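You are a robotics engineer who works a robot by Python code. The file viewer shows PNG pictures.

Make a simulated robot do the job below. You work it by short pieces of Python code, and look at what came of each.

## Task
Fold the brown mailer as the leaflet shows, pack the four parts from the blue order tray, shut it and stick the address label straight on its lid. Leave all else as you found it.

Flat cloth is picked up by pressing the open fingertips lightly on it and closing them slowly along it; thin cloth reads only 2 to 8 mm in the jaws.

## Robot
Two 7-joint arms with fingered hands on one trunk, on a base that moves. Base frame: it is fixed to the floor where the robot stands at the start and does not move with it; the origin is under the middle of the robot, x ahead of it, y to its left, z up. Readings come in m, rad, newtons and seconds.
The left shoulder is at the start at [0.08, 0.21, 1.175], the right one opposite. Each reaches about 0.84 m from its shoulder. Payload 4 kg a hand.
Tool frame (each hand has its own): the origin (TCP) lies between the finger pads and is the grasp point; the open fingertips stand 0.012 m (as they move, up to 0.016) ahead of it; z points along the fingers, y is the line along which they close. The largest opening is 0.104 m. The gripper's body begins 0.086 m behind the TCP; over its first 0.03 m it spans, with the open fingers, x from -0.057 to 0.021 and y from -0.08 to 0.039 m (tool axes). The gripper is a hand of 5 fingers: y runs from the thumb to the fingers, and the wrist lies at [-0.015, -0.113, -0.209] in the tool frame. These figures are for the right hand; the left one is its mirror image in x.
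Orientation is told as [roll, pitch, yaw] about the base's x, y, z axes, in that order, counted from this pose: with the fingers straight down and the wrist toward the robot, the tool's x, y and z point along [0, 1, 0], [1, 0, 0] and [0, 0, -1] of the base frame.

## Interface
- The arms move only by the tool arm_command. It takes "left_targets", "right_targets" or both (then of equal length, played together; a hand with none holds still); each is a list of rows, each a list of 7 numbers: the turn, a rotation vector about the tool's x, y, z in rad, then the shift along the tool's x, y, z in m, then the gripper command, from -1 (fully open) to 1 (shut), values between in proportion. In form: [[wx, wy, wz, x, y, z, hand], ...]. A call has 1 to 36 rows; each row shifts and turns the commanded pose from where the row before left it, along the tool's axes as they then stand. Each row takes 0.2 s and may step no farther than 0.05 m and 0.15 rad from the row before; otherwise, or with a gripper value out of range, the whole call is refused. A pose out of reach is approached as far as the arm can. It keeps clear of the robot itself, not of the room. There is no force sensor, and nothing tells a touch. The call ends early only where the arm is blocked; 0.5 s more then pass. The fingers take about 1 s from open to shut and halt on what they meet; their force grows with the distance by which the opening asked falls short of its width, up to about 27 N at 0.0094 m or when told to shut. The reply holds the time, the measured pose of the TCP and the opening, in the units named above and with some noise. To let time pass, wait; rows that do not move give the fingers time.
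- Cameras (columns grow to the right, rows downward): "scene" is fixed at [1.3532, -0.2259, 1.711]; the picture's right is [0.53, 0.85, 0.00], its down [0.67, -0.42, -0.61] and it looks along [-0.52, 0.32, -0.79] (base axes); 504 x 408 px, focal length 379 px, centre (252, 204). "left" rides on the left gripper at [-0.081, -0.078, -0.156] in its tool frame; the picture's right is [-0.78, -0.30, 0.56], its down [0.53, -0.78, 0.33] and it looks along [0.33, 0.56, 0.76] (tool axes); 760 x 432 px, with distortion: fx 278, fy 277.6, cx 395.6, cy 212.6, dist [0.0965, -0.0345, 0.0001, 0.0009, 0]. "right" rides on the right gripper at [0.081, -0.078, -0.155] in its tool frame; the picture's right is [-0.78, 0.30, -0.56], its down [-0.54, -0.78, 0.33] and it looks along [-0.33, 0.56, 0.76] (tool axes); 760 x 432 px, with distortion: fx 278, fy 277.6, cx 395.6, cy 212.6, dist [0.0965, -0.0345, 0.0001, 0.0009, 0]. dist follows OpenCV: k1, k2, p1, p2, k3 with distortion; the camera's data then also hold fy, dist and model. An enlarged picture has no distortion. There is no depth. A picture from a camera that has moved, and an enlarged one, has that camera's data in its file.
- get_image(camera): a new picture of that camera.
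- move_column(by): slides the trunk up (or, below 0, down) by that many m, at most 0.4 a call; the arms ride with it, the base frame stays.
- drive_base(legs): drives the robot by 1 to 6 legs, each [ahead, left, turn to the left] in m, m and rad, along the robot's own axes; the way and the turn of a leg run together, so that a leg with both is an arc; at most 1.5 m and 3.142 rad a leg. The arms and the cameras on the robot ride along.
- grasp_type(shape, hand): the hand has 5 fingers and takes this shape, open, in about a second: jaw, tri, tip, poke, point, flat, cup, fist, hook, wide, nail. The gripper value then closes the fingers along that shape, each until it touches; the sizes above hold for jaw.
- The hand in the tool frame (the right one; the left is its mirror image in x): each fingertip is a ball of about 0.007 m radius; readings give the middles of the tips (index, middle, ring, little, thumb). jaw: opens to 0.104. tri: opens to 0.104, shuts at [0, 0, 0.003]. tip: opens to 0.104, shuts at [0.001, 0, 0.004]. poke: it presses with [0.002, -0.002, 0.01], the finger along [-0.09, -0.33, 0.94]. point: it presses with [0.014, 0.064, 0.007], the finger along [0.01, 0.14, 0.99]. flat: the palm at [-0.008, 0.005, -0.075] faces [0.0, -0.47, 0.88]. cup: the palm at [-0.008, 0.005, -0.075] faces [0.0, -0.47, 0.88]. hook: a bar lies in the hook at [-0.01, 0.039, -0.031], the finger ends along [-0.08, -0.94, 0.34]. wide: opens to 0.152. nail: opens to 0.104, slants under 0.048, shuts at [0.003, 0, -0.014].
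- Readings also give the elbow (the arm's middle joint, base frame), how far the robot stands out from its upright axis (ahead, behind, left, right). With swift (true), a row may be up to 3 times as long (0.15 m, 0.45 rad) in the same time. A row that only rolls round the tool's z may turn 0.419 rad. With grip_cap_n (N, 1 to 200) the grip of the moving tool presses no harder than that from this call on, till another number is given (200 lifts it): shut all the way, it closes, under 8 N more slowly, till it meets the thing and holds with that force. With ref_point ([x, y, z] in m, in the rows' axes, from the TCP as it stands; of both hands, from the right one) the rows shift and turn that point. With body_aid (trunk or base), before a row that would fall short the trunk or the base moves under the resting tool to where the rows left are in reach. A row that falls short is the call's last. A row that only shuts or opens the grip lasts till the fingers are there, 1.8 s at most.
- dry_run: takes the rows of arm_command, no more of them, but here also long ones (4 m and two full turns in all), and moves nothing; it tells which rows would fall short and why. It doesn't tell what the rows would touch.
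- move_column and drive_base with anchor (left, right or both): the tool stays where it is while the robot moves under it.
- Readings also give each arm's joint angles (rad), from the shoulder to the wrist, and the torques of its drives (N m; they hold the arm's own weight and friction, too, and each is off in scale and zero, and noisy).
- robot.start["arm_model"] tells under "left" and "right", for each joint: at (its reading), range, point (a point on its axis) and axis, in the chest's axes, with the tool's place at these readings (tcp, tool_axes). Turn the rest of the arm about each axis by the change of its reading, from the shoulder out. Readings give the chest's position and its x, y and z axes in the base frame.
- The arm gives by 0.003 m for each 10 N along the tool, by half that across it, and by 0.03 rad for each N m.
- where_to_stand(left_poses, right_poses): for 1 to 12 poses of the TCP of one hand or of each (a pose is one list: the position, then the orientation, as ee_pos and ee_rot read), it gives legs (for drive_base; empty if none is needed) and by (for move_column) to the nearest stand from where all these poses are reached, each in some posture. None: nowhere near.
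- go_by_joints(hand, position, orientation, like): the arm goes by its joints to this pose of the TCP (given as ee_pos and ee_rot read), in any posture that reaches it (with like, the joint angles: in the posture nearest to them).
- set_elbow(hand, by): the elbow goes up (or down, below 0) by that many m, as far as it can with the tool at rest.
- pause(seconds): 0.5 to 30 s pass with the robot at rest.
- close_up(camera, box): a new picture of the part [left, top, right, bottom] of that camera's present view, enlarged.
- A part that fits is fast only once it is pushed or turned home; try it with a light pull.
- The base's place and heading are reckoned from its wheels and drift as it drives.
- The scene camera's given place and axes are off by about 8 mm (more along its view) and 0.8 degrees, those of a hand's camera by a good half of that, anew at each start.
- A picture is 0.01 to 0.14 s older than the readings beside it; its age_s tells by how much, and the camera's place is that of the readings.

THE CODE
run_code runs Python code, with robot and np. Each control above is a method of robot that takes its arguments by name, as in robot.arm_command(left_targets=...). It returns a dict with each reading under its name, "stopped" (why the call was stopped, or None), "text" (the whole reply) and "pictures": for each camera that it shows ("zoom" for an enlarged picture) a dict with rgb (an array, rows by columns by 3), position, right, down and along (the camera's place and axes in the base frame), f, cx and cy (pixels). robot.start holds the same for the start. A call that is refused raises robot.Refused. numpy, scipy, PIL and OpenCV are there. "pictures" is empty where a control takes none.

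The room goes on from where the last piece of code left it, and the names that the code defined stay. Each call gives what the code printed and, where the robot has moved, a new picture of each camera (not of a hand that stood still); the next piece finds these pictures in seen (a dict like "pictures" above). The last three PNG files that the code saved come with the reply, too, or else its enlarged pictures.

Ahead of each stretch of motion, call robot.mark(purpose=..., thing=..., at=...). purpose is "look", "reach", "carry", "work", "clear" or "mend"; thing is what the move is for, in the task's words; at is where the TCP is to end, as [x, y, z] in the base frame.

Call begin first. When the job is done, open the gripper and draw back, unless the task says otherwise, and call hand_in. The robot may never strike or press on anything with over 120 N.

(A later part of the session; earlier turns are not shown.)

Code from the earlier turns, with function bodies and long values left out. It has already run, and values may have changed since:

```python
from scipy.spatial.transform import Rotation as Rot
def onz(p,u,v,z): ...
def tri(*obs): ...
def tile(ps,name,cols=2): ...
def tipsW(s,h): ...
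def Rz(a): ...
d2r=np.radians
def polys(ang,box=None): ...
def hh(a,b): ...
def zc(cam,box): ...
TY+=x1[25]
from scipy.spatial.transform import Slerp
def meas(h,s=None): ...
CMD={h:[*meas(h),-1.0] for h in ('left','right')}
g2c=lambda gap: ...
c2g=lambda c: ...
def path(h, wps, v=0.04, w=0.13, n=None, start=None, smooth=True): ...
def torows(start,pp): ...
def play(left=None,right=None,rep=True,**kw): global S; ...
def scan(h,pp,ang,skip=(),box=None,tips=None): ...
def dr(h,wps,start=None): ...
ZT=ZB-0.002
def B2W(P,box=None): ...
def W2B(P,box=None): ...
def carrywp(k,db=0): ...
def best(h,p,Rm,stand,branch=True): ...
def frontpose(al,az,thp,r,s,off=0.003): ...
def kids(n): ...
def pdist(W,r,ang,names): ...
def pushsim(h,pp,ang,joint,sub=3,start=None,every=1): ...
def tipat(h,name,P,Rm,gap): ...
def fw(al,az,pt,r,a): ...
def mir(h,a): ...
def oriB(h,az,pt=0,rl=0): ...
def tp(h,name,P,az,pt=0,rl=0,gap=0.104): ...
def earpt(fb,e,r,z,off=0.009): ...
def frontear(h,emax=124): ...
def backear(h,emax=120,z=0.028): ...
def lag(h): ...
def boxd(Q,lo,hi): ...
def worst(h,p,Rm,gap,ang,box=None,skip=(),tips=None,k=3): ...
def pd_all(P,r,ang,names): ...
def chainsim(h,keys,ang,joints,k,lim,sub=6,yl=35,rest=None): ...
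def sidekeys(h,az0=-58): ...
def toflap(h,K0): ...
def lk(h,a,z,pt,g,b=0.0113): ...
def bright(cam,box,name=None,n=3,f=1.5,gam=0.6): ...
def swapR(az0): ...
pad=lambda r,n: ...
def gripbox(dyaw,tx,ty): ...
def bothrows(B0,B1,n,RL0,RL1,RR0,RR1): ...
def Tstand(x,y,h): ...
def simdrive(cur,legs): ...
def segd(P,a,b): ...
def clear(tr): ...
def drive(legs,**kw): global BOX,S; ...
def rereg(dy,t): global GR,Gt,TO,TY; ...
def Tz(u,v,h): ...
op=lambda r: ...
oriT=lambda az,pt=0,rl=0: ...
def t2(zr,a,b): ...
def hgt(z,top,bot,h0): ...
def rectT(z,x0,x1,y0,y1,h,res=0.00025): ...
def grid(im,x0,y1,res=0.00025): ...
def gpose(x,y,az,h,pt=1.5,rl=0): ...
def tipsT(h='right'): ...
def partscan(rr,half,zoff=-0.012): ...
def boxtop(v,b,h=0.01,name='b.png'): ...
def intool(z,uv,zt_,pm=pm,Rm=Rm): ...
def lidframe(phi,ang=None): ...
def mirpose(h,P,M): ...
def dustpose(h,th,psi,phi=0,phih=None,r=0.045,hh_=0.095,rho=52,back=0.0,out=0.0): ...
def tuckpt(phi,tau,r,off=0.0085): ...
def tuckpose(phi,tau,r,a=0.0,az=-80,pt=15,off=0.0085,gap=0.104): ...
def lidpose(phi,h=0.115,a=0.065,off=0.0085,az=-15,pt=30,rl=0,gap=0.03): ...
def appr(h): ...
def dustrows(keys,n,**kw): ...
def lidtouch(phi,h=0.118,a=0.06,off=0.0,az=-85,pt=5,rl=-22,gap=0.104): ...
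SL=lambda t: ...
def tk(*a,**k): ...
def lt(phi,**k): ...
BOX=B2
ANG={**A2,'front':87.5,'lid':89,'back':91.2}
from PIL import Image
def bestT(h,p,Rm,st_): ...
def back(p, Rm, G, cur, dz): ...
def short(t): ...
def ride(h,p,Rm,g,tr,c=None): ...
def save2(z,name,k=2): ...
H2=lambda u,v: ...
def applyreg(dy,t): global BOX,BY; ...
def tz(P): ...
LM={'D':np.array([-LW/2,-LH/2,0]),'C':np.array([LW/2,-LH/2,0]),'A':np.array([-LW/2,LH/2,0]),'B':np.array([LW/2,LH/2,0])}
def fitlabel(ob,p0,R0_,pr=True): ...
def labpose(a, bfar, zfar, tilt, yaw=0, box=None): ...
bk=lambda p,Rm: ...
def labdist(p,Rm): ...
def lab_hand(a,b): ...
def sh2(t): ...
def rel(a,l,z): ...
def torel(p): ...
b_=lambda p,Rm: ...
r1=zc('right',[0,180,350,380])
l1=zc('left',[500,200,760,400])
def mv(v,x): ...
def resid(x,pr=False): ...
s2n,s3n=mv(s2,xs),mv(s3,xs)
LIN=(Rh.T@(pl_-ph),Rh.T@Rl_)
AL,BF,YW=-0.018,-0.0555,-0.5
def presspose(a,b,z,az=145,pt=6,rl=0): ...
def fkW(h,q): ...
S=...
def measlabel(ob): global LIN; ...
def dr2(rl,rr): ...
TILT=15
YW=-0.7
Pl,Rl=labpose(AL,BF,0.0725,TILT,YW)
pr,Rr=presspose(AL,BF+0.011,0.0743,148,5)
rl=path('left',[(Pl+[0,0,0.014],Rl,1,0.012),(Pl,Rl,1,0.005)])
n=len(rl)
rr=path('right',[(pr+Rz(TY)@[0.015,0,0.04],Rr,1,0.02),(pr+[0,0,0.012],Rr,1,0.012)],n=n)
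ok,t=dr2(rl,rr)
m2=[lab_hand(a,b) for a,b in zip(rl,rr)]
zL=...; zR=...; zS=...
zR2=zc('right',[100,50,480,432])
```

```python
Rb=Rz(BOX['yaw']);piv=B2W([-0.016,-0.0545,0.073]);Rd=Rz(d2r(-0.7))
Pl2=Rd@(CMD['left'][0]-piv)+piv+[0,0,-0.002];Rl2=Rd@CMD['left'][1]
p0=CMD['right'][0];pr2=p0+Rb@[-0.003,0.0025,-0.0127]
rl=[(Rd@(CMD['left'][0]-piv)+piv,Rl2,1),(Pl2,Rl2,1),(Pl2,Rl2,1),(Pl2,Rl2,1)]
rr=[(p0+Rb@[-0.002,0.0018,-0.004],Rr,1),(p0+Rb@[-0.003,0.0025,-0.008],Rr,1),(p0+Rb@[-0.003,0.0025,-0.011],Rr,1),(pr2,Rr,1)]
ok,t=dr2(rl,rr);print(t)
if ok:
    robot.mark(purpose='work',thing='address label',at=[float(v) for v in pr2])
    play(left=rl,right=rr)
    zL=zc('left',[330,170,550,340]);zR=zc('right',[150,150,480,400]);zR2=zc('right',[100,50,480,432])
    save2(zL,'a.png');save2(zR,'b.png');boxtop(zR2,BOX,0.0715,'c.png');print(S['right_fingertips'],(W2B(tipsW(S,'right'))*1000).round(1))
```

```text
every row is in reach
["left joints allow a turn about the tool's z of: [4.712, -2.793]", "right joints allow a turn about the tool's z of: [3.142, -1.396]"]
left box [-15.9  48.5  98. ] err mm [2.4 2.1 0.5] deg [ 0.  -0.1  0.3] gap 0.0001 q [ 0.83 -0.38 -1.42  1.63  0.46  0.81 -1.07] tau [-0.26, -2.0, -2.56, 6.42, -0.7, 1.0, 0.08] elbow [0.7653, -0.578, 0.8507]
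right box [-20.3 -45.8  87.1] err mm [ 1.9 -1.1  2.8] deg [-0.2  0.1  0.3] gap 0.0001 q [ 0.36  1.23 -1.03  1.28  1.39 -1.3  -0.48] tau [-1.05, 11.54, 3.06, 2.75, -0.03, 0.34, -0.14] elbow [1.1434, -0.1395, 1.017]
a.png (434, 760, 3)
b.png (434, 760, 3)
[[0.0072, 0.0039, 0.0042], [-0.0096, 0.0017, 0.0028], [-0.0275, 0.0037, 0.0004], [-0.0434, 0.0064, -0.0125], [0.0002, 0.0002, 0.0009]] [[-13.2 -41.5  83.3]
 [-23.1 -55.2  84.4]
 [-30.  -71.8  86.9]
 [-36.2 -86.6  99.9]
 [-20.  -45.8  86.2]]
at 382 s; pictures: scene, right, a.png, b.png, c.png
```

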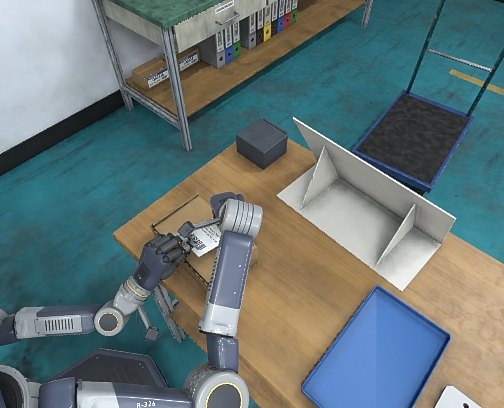

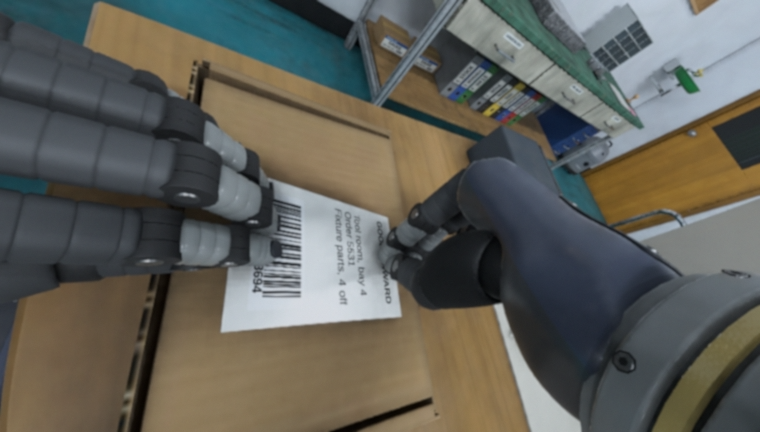

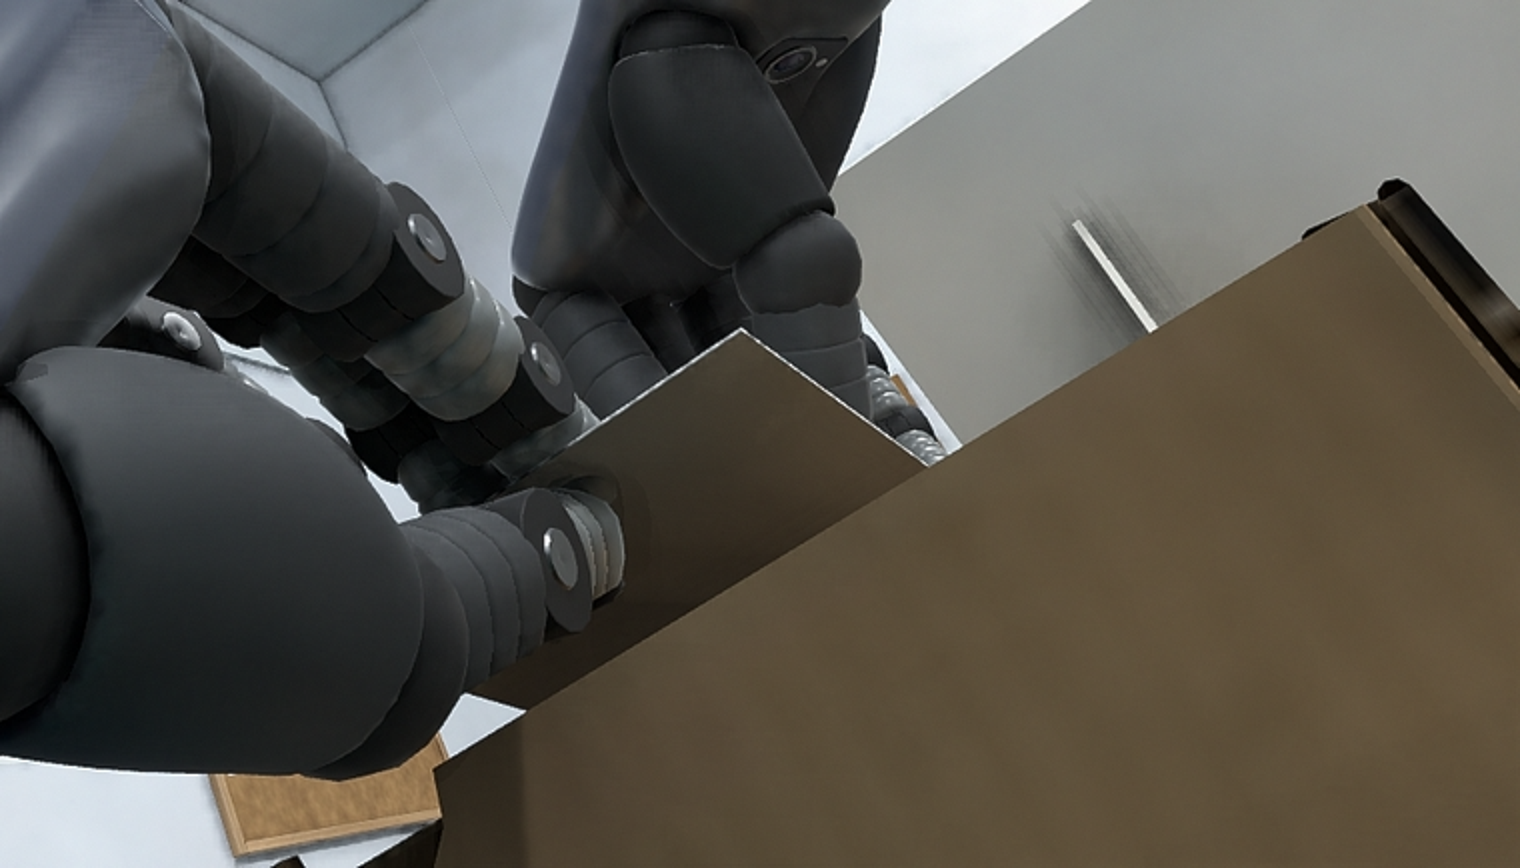

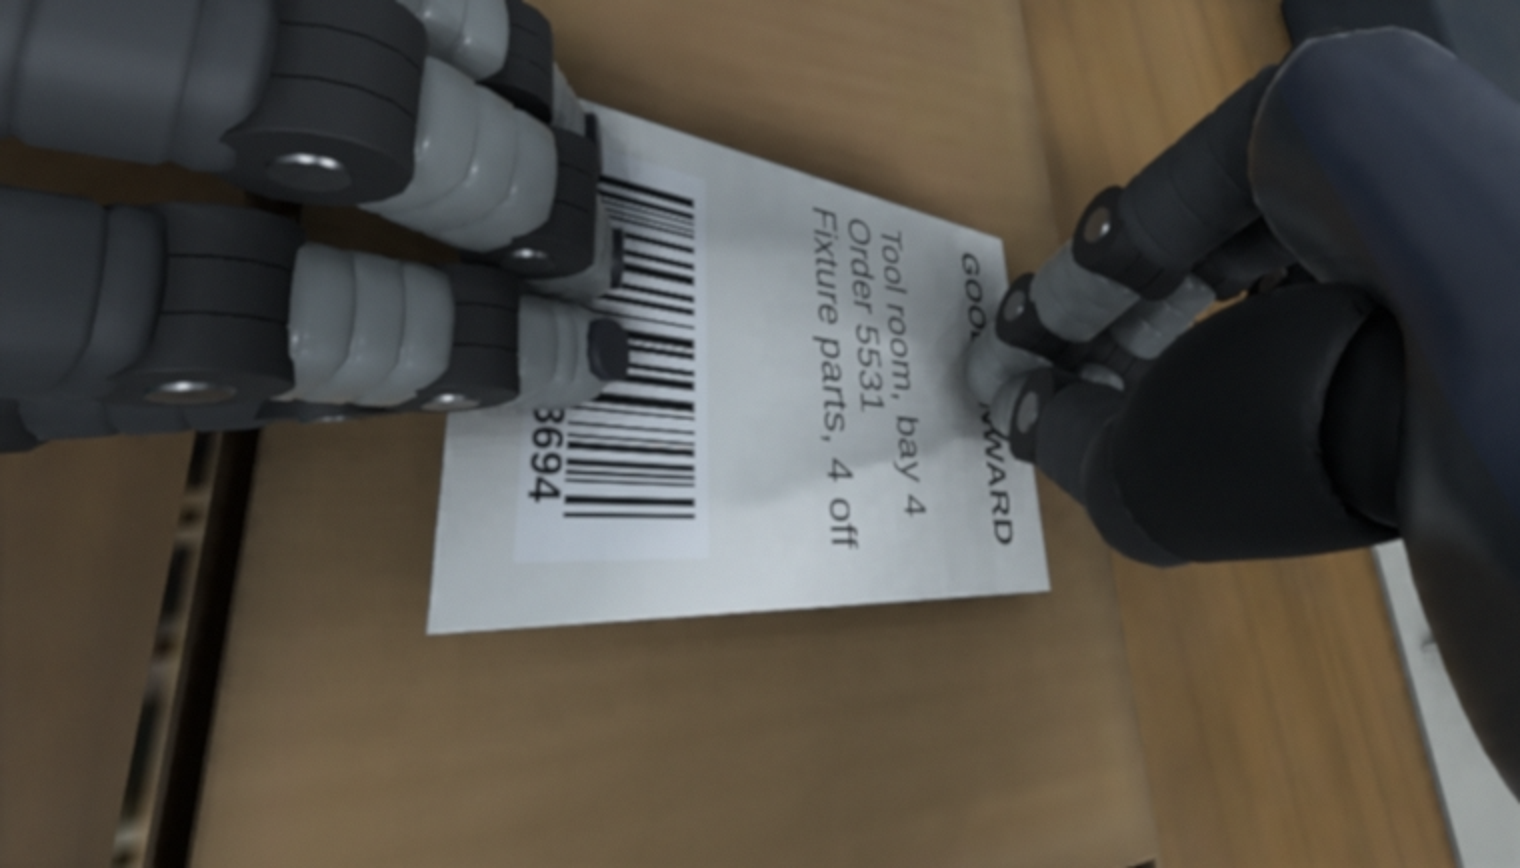

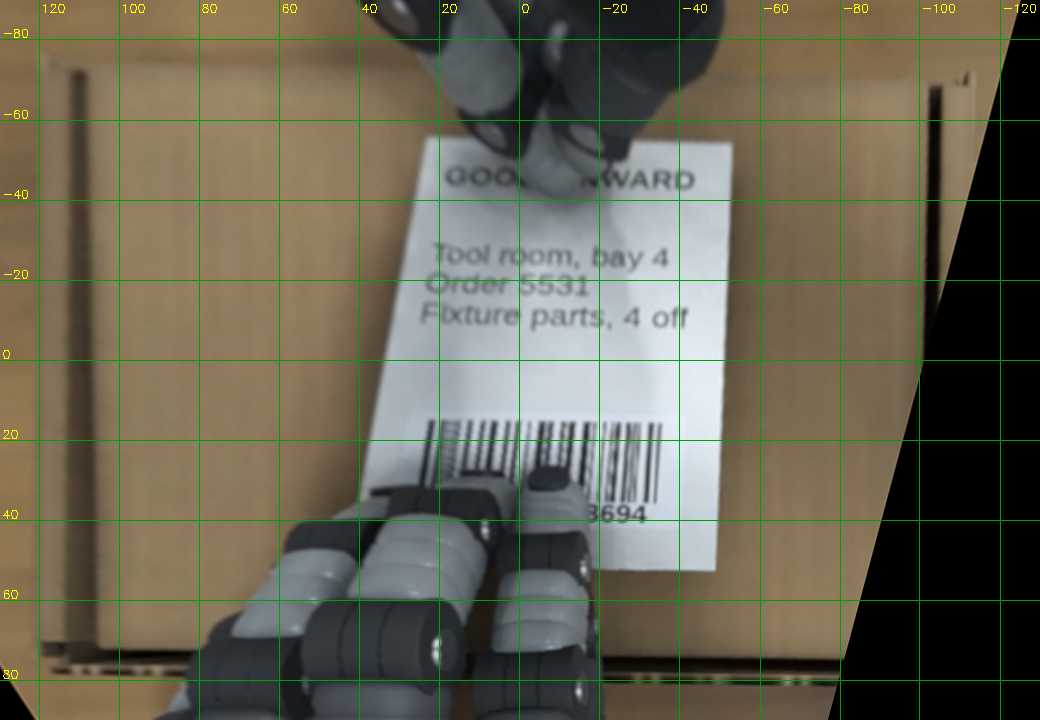

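```python
p0,R0l=CMD['left'][:2];g=g2c(0.009)
rl=[(p0+Rb@[0,0,0.002],R0l,g),(p0+Rb@[0,0.001,0.0045],R0l,g),(p0+Rb@[0,0.005,0.005],R0l,g),(p0+Rb@[0,0.011,0.005],R0l,g),(p0+Rb@[0,0.017,0.004],R0l,g),(p0+Rb@[0,0.024,0.003],R0l,g),(p0+Rb@[0,0.033,0.003],R0l,g),(p0+Rb@[0.002,0.044,0.005],R0l,g)]
q0=CMD['right'][0];rr=[(q0+[0,0,-d],Rr,1) for d in (0,0,0,0,0.0005,0.0018,0.003,0.004)]
ok,t=dr2(rl,rr);print(t);scan('left',rl[1:],ANG)
if ok:
    robot.mark(purpose='clear',thing='address label',at=[float(v) for v in rl[-1][0]])
    play(left=rl,right=rr)
    zR=zc('right',[150,150,480,400]);zR2=zc('right',[100,50,480,432]);zS=zc('scene',[135,165,275,300])
    save2(zS,'a.png');save2(zR,'b.png');boxtop(zR2,BOX,0.0705,'c.png');print(S['right_fingertips'],(W2B(tipsW(S,'right'))*1000).round(1))
```

```text
every row is in reach
left 7 [((4.4, 'front', 'th'), 0), ((5.3, 'front', 'th'), 1), ((6.2, 'front', 'th'), 2)]
["left joints allow a turn about the tool's z of: [1.745, -0.175]", "right joints allow a turn about the tool's z of: [3.142, -1.396]"]
left box [-13.5  92.2 103.7] err mm [2.8 1.8 1.2] deg [ 0.  -0.2  0.5] gap 0.0099 q [ 0.58 -0.45 -1.24  1.7   0.45  0.87 -1.11] tau [-0.47, -2.17, -3.02, 6.1, -0.66, 0.85, -0.11] elbow [0.7634, -0.6118, 0.8641]
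right box [-20.8 -45.7  81.9] err mm [ 1.5 -0.9  1.6] deg [-0.2  0.1  0.3] gap 0.0001 q [ 0.36  1.22 -1.03  1.28  1.38 -1.29 -0.49] tau [-0.8, 12.69, 3.31, 3.04, 0.08, 0.38, -0.07] elbow [1.147, -0.14, 1.016]
a.png (408, 504, 3)
b.png (434, 760, 3)
[[0.0072, 0.0039, 0.0042], [-0.0096, 0.0017, 0.0028], [-0.0275, 0.0037, 0.0004], [-0.0434, 0.0064, -0.0125], [0.0002, 0.0002, 0.0009]] [[-13.6 -41.3  78.1]
 [-23.6 -55.   79.2]
 [-30.5 -71.7  81.7]
 [-36.7 -86.5  94.7]
 [-20.4 -45.6  81. ]]
at 384 s; pictures: scene, right, left, a.png, b.png, c.png
```

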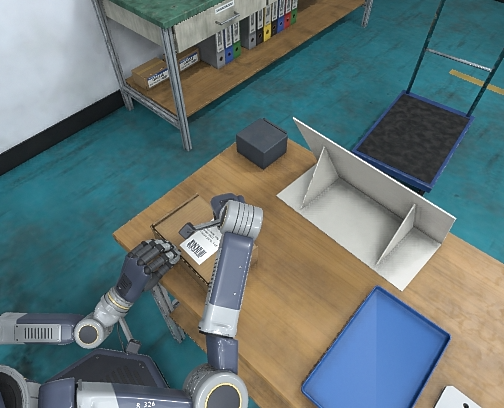

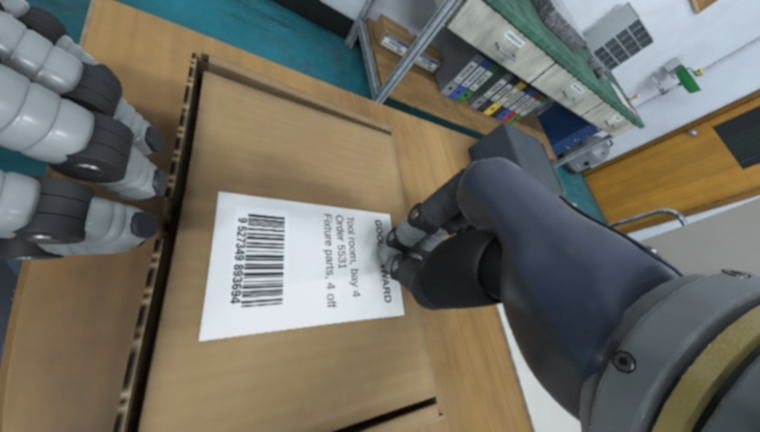

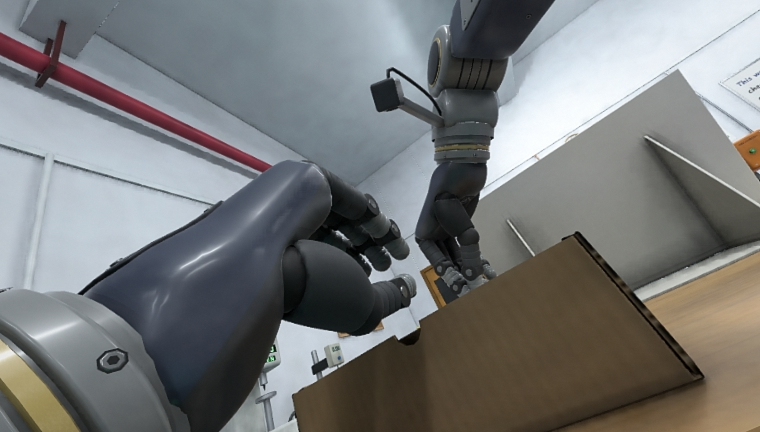

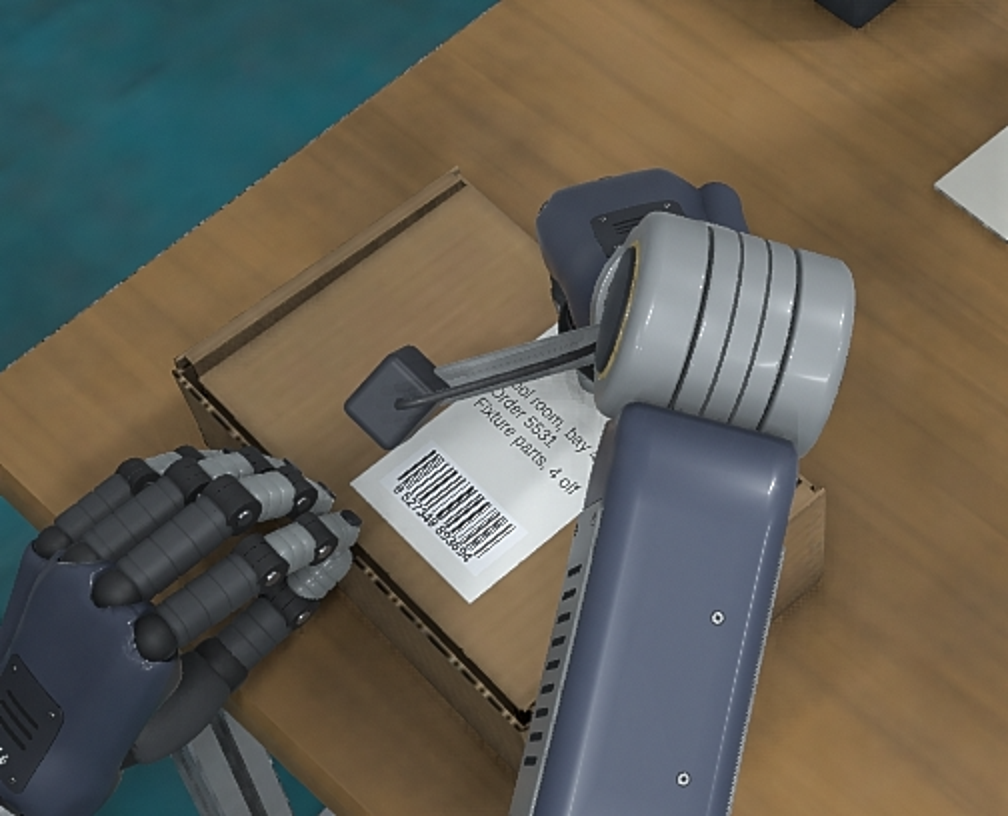

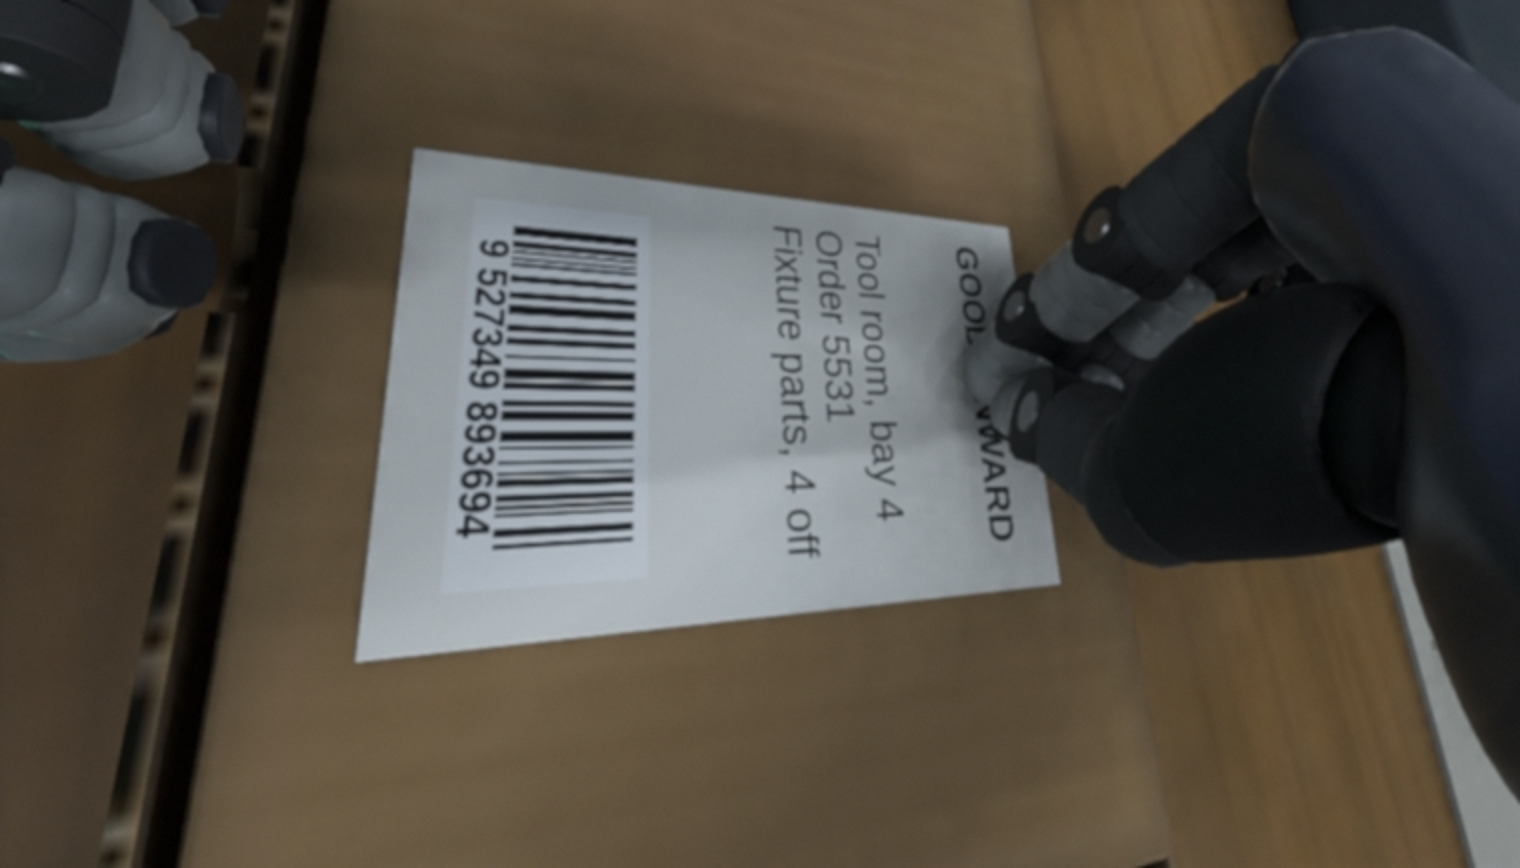

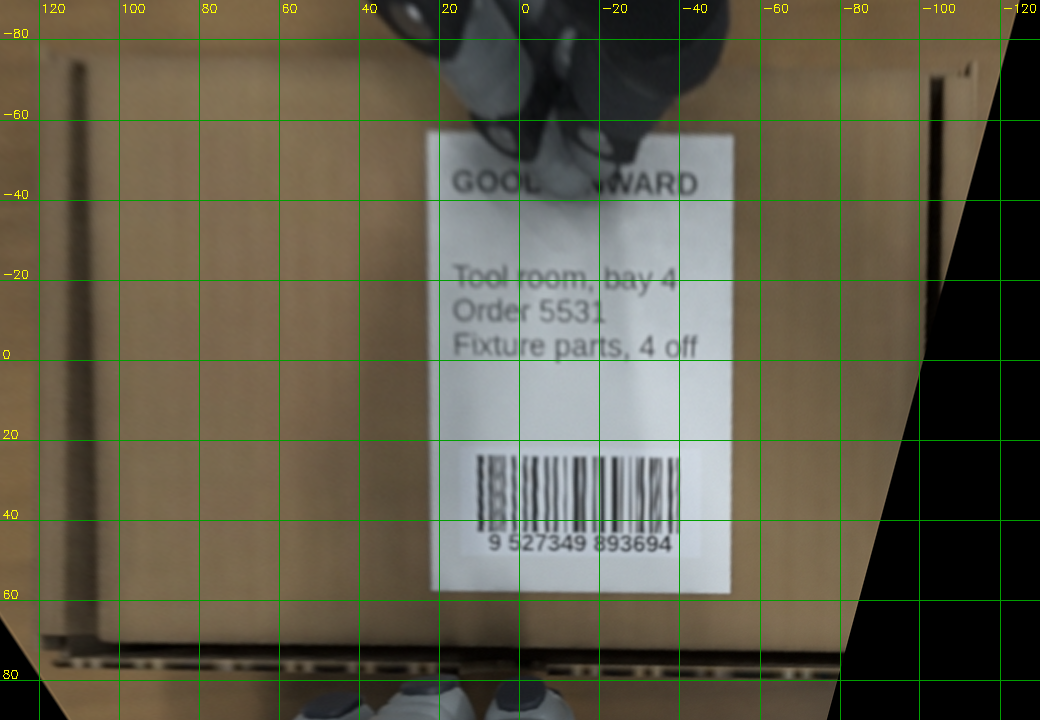

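```python
def labworld(ob):
    R0_=Rz(BOX['yaw'])@np.diag([1,-1,-1]);pl_,Rl_=fitlabel(ob,B2W([-0.016,0,0.07]),R0_)
    for n in LM: print(n,(W2B(pl_+Rl_@LM[n])*1000).round(1),end='; ')
    xb=Rz(BOX['yaw']).T@Rl_[:,0];print('\nyaw',np.degrees(np.arctan2(xb[1],xb[0])).round(2),'slope',np.degrees(np.arcsin(-Rl_[2,1])).round(1),'roll',np.degrees(np.arcsin(Rl_[2,0])).round(1));return pl_,Rl_
obR=[('D',zR,H2(355,662)),('A',zR,H2(1061,583)),('B',zR,H2(1007,226)),('C',zR,H2(414,148))]
_=labworld(obR);_=labworld(obR+[('D',zS,H2(470,603)),('C',zS,H2(351,484))])
for k,v in polys(ANG).items():
    if k in('lid','tuck','dustP','dustM','front'): print(k,(W2B(v)*1000).round(0).tolist())
```

```text
res mm [0.  0.1 0.1 0.1]
D [-52.2  57.8  67. ]; C [23.8 57.3 67.2]; A [-53.1 -56.1  70.9]; B [ 22.9 -56.7  71.2]; 
yaw -0.43 slope -2.0 roll 0.2
res mm [0.4 0.4 0.3 1.6 0.4 1.1]
D [-51.8  57.9  62.1]; C [24.2 57.2 63. ]; A [-53.  -55.8  70.8]; B [ 23.  -56.5  71.7]; 
yaw -0.55 slope -4.4 roll 0.7
front [[-113.0, 75.0, 0.0], [113.0, 75.0, 0.0], [113.0, 78.0, 70.0], [-113.0, 78.0, 70.0]]
lid [[-105.0, -73.0, 71.0], [105.0, -73.0, 71.0], [105.0, 72.0, 70.0], [-105.0, 72.0, 70.0]]
tuck [[-100.0, 72.0, 70.0], [100.0, 72.0, 70.0], [100.0, 74.0, 25.0], [94.0, 74.0, 11.0], [79.0, 74.0, 6.0], [-79.0, 74.0, 6.0], [-94.0, 74.0, 11.0], [-100.0, 74.0, 25.0]]
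dustP [[105.0, -70.0, 71.0], [105.0, -68.0, 62.0], [106.0, -61.0, 48.0], [106.0, -49.0, 35.0], [107.0, -30.0, 20.0], [107.0, -9.0, 8.0], [107.0, 44.0, 8.0], [105.0, 65.0, 70.0]]
dustM [[-105.0, -70.0, 71.0], [-105.0, -68.0, 62.0], [-106.0, -61.0, 48.0], [-106.0, -49.0, 35.0], [-107.0, -30.0, 20.0], [-107.0, -9.0, 8.0], [-107.0, 44.0, 8.0], [-105.0, 65.0, 70.0]]
at 384 s; pictures: none, as the robot has not moved
```

```python
Rr=CMD['right'][1];TIPI=np.array([0.0072,0.0039,0.0042])
zs_=lambda b: 0.0711-(b+0.041)*np.tan(d2r(3.0))
def idx_at(a,b,dz): return B2W([a,b,zs_(b)+0.007+dz])-Rr@TIPI
q0=CMD['right'][0];print((W2B(q0+Rr@TIPI)*1000).round(1))
rr=[(q0+[0,0,-0.002],Rr,1)]*3+[(idx_at(-0.014,-0.039,0.005),Rr,1),(idx_at(-0.013,-0.018,0.008),Rr,1),(idx_at(-0.012,0.005,0.005),Rr,1),(idx_at(-0.012,0.006,0.0),Rr,1)]+[(idx_at(-0.012,0.006,-0.0035),Rr,1)]*3
p0,R0l=CMD['left'][:2]
Lend=(p0+Rb@[0.13,0.0,0.075],Rz(d2r(-12))@oriB('left',-90,68,0),-0.4)
rl=path('left',[(p0+Rb@[0.04,0.012,0.02],R0l,0.5),Lend],n=len(rr))
ok,t=dr2(rl,rr);print(t);scan('left',rl,ANG);m1=min(hh((a[0],a[1],c2g(a[2])),(b[0],b[1],0)) for a,b in zip(rl,rr));print(m1)
if ok and m1[0]>20:
    robot.mark(purpose='work',thing='address label',at=[float(v) for v in rr[-1][0]])
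    play(left=rl,right=rr);print((W2B(tipsW(S,'right'))*1000).round(1))
    zR2=zc('right',[130,60,500,432]);boxtop(zR2,BOX,0.069,'c.png')
```

```text
[-15.1 -40.4  76.4]
every row is in reach
left 10 [((21.8, 'front', 'thtip'), 0), ((27.8, 'front', 'thtip'), 1), ((32.5, 'front', 'thtip'), 2)]
(np.float64(84.1), 'idx', 'cam')
["left joints allow a turn about the tool's z of: [0.698, 0.0]", "right joints allow a turn about the tool's z of: [3.491, -1.92]"]
left box [113.7  92.1 177.3] err mm [-0.   1.8 -0.2] deg [0.3 0.2 0.2] gap 0.0718 q [ 0.34 -0.66 -0.62  2.43  0.57 -0.01 -0.95] tau [-0.95, -2.16, -1.66, 6.86, 0.01, 1.16, 0.05] elbow [0.7728, -0.6768, 0.9063]
right box [-17.4   2.   81. ] err mm [1.7 0.3 5. ] deg [0.1 0.6 0. ] gap 0.0001 q [ 0.46  1.15 -1.07  1.5   1.34 -1.3  -0.36] tau [-1.19, 9.08, 0.7, 2.22, -0.11, -0.42, -0.09] elbow [1.1704, -0.156, 0.9977]
[[-10.2   6.3  77.2]
 [-21.2  -7.6  78.2]
 [-27.3 -23.9  81. ]
 [-33.6 -38.6  94.1]
 [-17.1   2.1  80.1]]
at 387 s; pictures: scene, right, left, c.png
```

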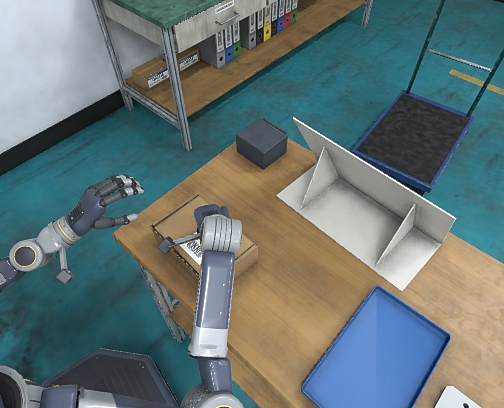

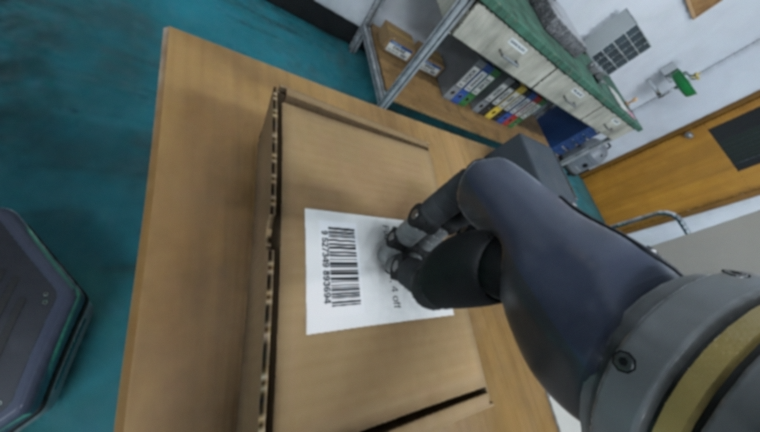

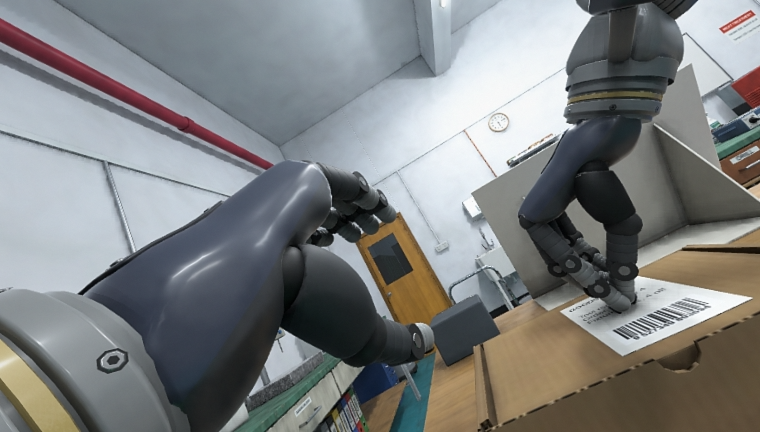

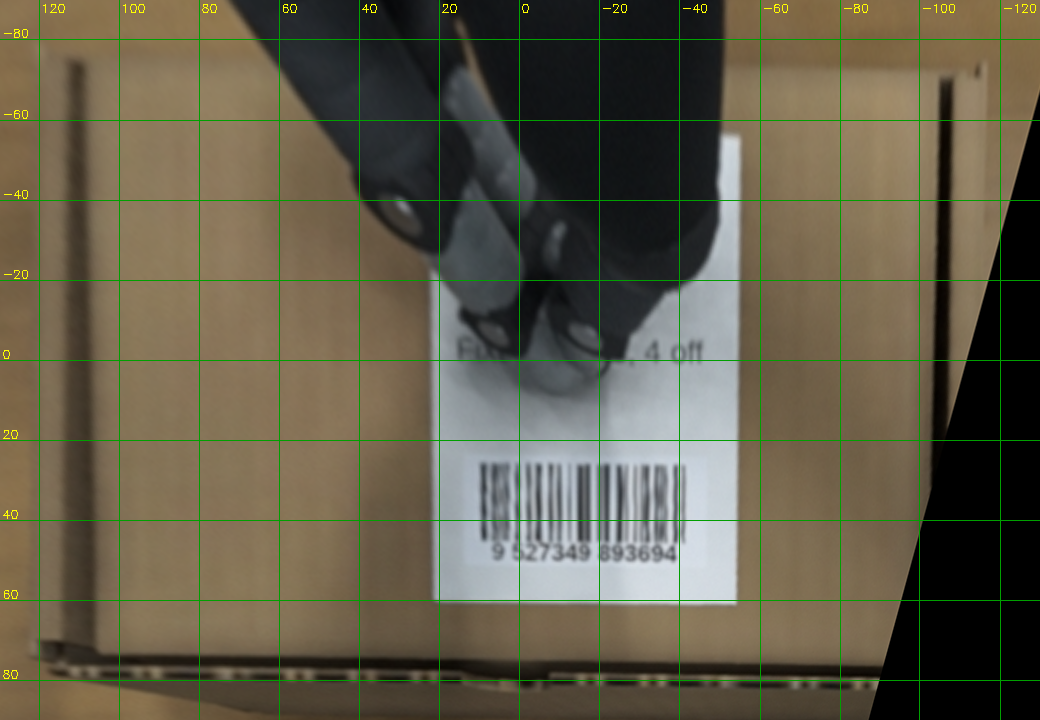

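```python
zs_=lambda b: 0.0711-(b+0.041)*0.022
def dab(fr,to):
    (a0,b0),(a1,b1)=fr,to;f=lambda u,dz:(idx_at(a0+(a1-a0)*u,b0+(b1-b0)*u,dz),Rr,1)
    return [f(0.02,0.004),f(0.5,0.009),f(0.97,0.005),f(1,-0.001),f(1,-0.0032),f(1,-0.0032)]
pts=[(-0.012,0.006),(-0.039,0.046),(0.009,0.046),(0.010,-0.038),(-0.036,-0.036)]
rr=sum([dab(pts[i],pts[i+1]) for i in range(4)],[])
e=rr[-1][0];Rend=oriT(125,25,0)
rc=path('right',[(e+[0,0,0.018],Rr,1,0.01),(e+Rz(TY)@[0.05,-0.015,0.07],Slerp([0,1],Rot.from_matrix([Rr,Rend]))(0.4).as_matrix(),0.3,0.03),(e+Rz(TY)@[0.17,-0.07,0.11],Rend,-1,0.035)],start=rr[-1])
print(len(rr),len(rc));t=dr('right',rr+rc);print(sh2(t));scan('right',rc[1:],ANG)
print(min(hh((CMD['left'][0],CMD['left'][1],0.072),(b[0],b[1],c2g(b[2]))) for b in rr+rc))
if t.startswith('every'):
    robot.mark(purpose='work',thing='address label',at=[float(v) for v in e])
    play(right=rr)
    robot.mark(purpose='clear',thing='address label',at=[float(v) for v in rc[-1][0]])
    play(right=rc,left=[(CMD['left'][0],CMD['left'][1],-1)],grip_cap_n=200)
    zS=zc('scene',[135,180,275,305]);save2(zS,'a.png');boxtop(zS,BOX,0.07,'b.png')
    zL=zc('left',[440,220,760,432]);zR=zc('right',[0,50,400,400]);tile([zL,zR],'c.png')
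```

```text
24 9
ok
right 8 [((14.8, 'lid', 'thtip'), 0), ((31.8, 'lid', 'thtip'), 1), ((51.9, 'lid', 'thtip'), 2)]
(np.float64(79.9), 'idxtip', 'idx')
["right joints allow a turn about the tool's z of: [3.142, -1.396]"]
left box [114.7  90.9 179.3] err mm [1.  0.5 1.8] deg [-0.  -0.3  0.2] gap 0.0723 q [ 0.36 -0.67 -0.64  2.44  0.56 -0.02 -0.95] tau [-0.52, -1.46, -1.64, 6.43, 0.06, 1.0, 0.0] elbow [0.7783, -0.6786, 0.9029]
right box [-40.9 -40.3  82. ] err mm [2.3 0.  3.4] deg [0.  0.2 0.2] gap 0.0001 q [ 0.42  1.2  -1.03  1.31  1.4  -1.31 -0.51] tau [-0.44, 11.5, 2.86, 3.17, -0.01, 0.15, -0.09] elbow [1.1583, -0.1447, 1.0106]
["left joints allow a turn about the tool's z of: [0.698, 0.0]", "right joints allow a turn about the tool's z of: [2.967, -2.443]"]
left box [115.   90.9 178.2] err mm [1.3 0.5 0.7] deg [-0.  -0.3  0.2] gap 0.0991 q [ 0.36 -0.67 -0.64  2.44  0.56 -0.02 -0.95] tau [-1.27, -1.68, -1.55, 5.64, 0.1, 1.09, -0.01] elbow [0.7783, -0.6786, 0.9029]
right box [-216.3   18.7  191.2] err mm [ 0.8 -0.5  2.6] deg [ 0.3  0.  -0.2] gap 0.0966 q [ 0.99  1.06 -0.78  1.74  1.47 -1.33 -0.37] tau [-0.81, 11.5, 3.64, 2.88, 0.39, 0.97, -0.01] elbow [1.2765, -0.2411, 0.9673]
a.png (408, 504, 3)
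at 396 s; pictures: scene, right, left, a.png, b.png, c.png
```

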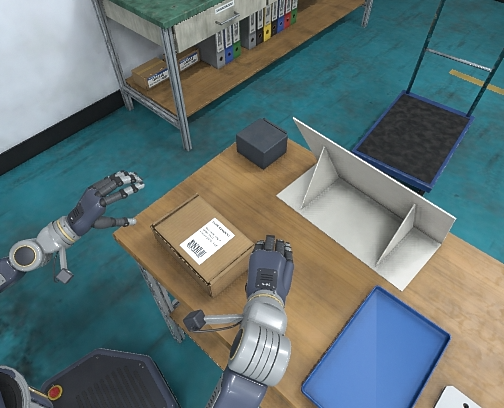

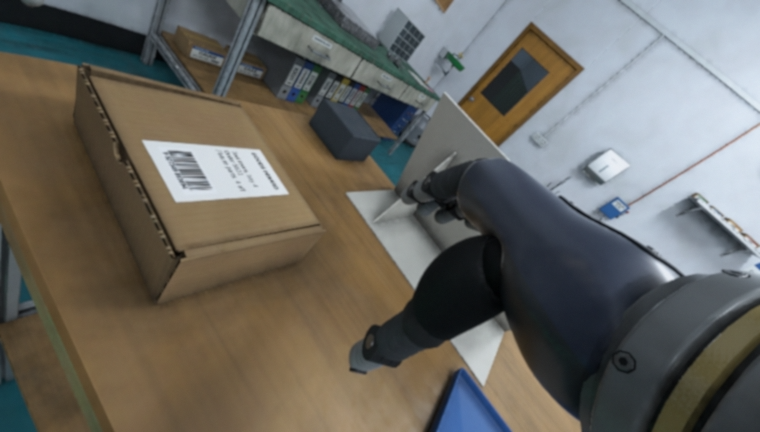

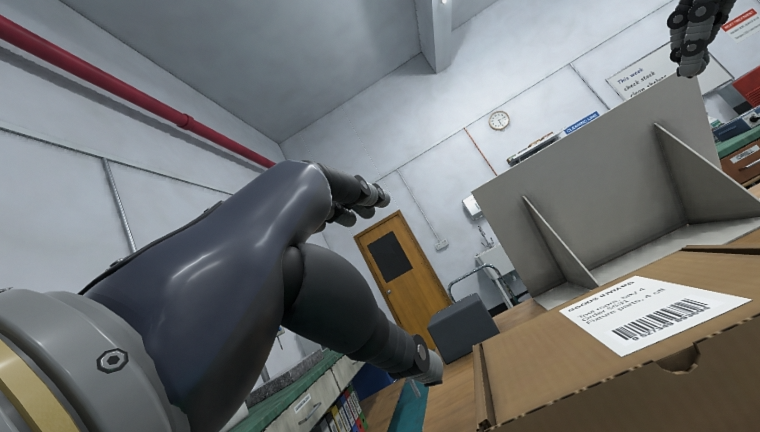

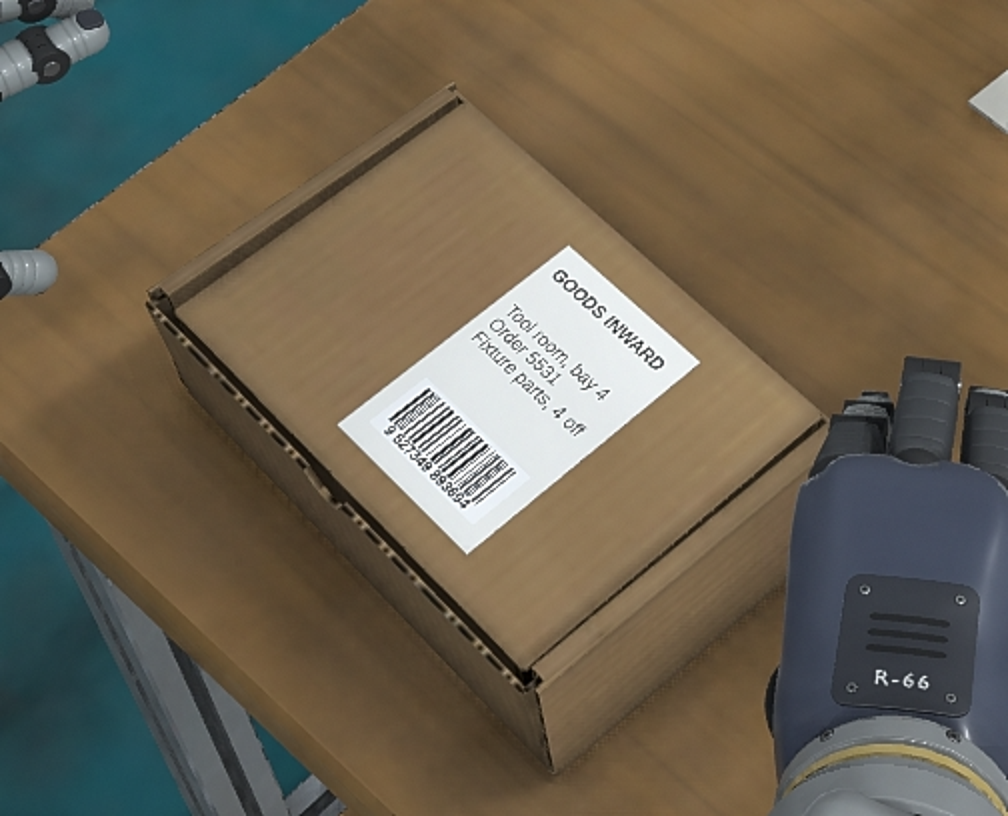

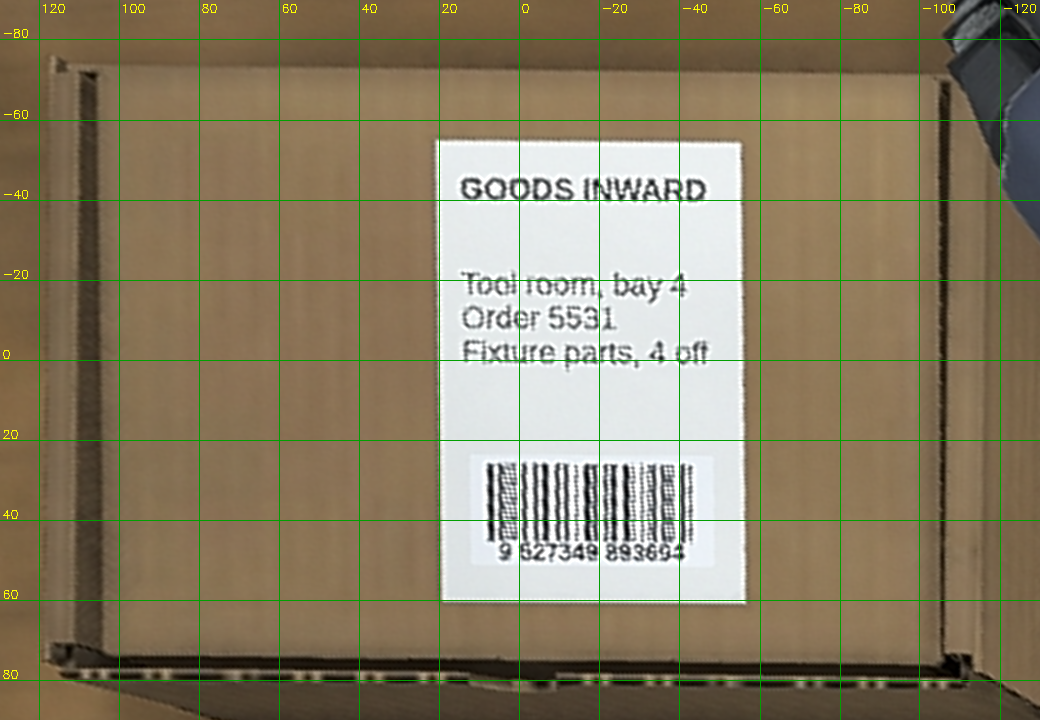

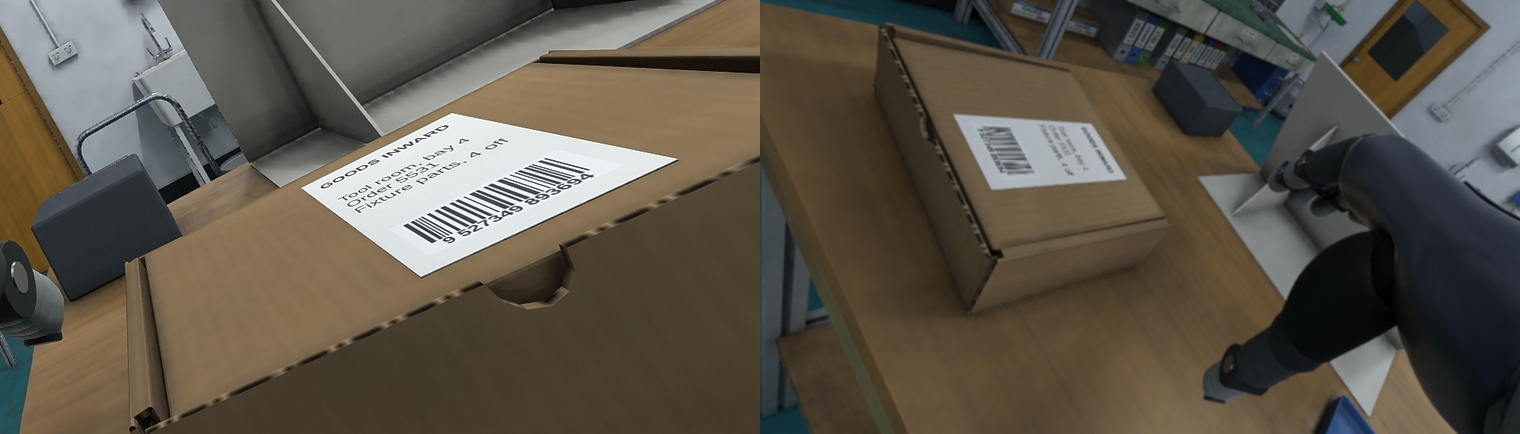

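```python
S=robot.pause(seconds=2)
for h in CMD: print(h,worst(h,*meas(h),S[h+'_finger_gap'],ANG),S[h+'_finger_gap'])
p0=robot.start['pictures']['scene']['rgb'] if 'pictures' in robot.start else robot.start['scene']['rgb']
p1=robot.get_image(camera='scene')['pictures']['scene']['rgb']
Image.fromarray(np.concatenate([p0,p1],1)).resize((1764,714),Image.BICUBIC).save('a.png')
zS2=zc('scene',[135,180,275,305]);save2(zS2,'b.png')
c={n:W2B(onz(zS,*H2(*uv),ZT+0.071)) for n,uv in {'B':(569,246),'A':(699,363),'D':(467,554),'C':(338,425),'lidBL':(463,103),'lidBR':(821,417),'lidFL':(175,310),'lidFR':(524,668)}.items()}
an=lambda a,b: np.degrees(np.arctan2((c[a]-c[b])[1],(c[a]-c[b])[0]))
print('label',an('B','A'),an('C','D'),'lid',an('lidBL','lidBR'),an('lidFL','lidFR'))
```

```text
left [(55.0, 'sideP', 'thtip'), (55.6, 'front', 'thtip'), (57.1, 'earFP', 'thtip')] 0.0991
right [(145.7, 'rimM', 'idxtip'), (145.7, 'sideM', 'idxtip'), (147.9, 'inM', 'idxtip')] 0.0965
b.png (408, 504, 3)
label -0.7692555733875212 -0.4086421038465614 lid -0.4940304715023298 -0.6687430440904611
at 402 s; pictures: scene, a.png, b.png
```

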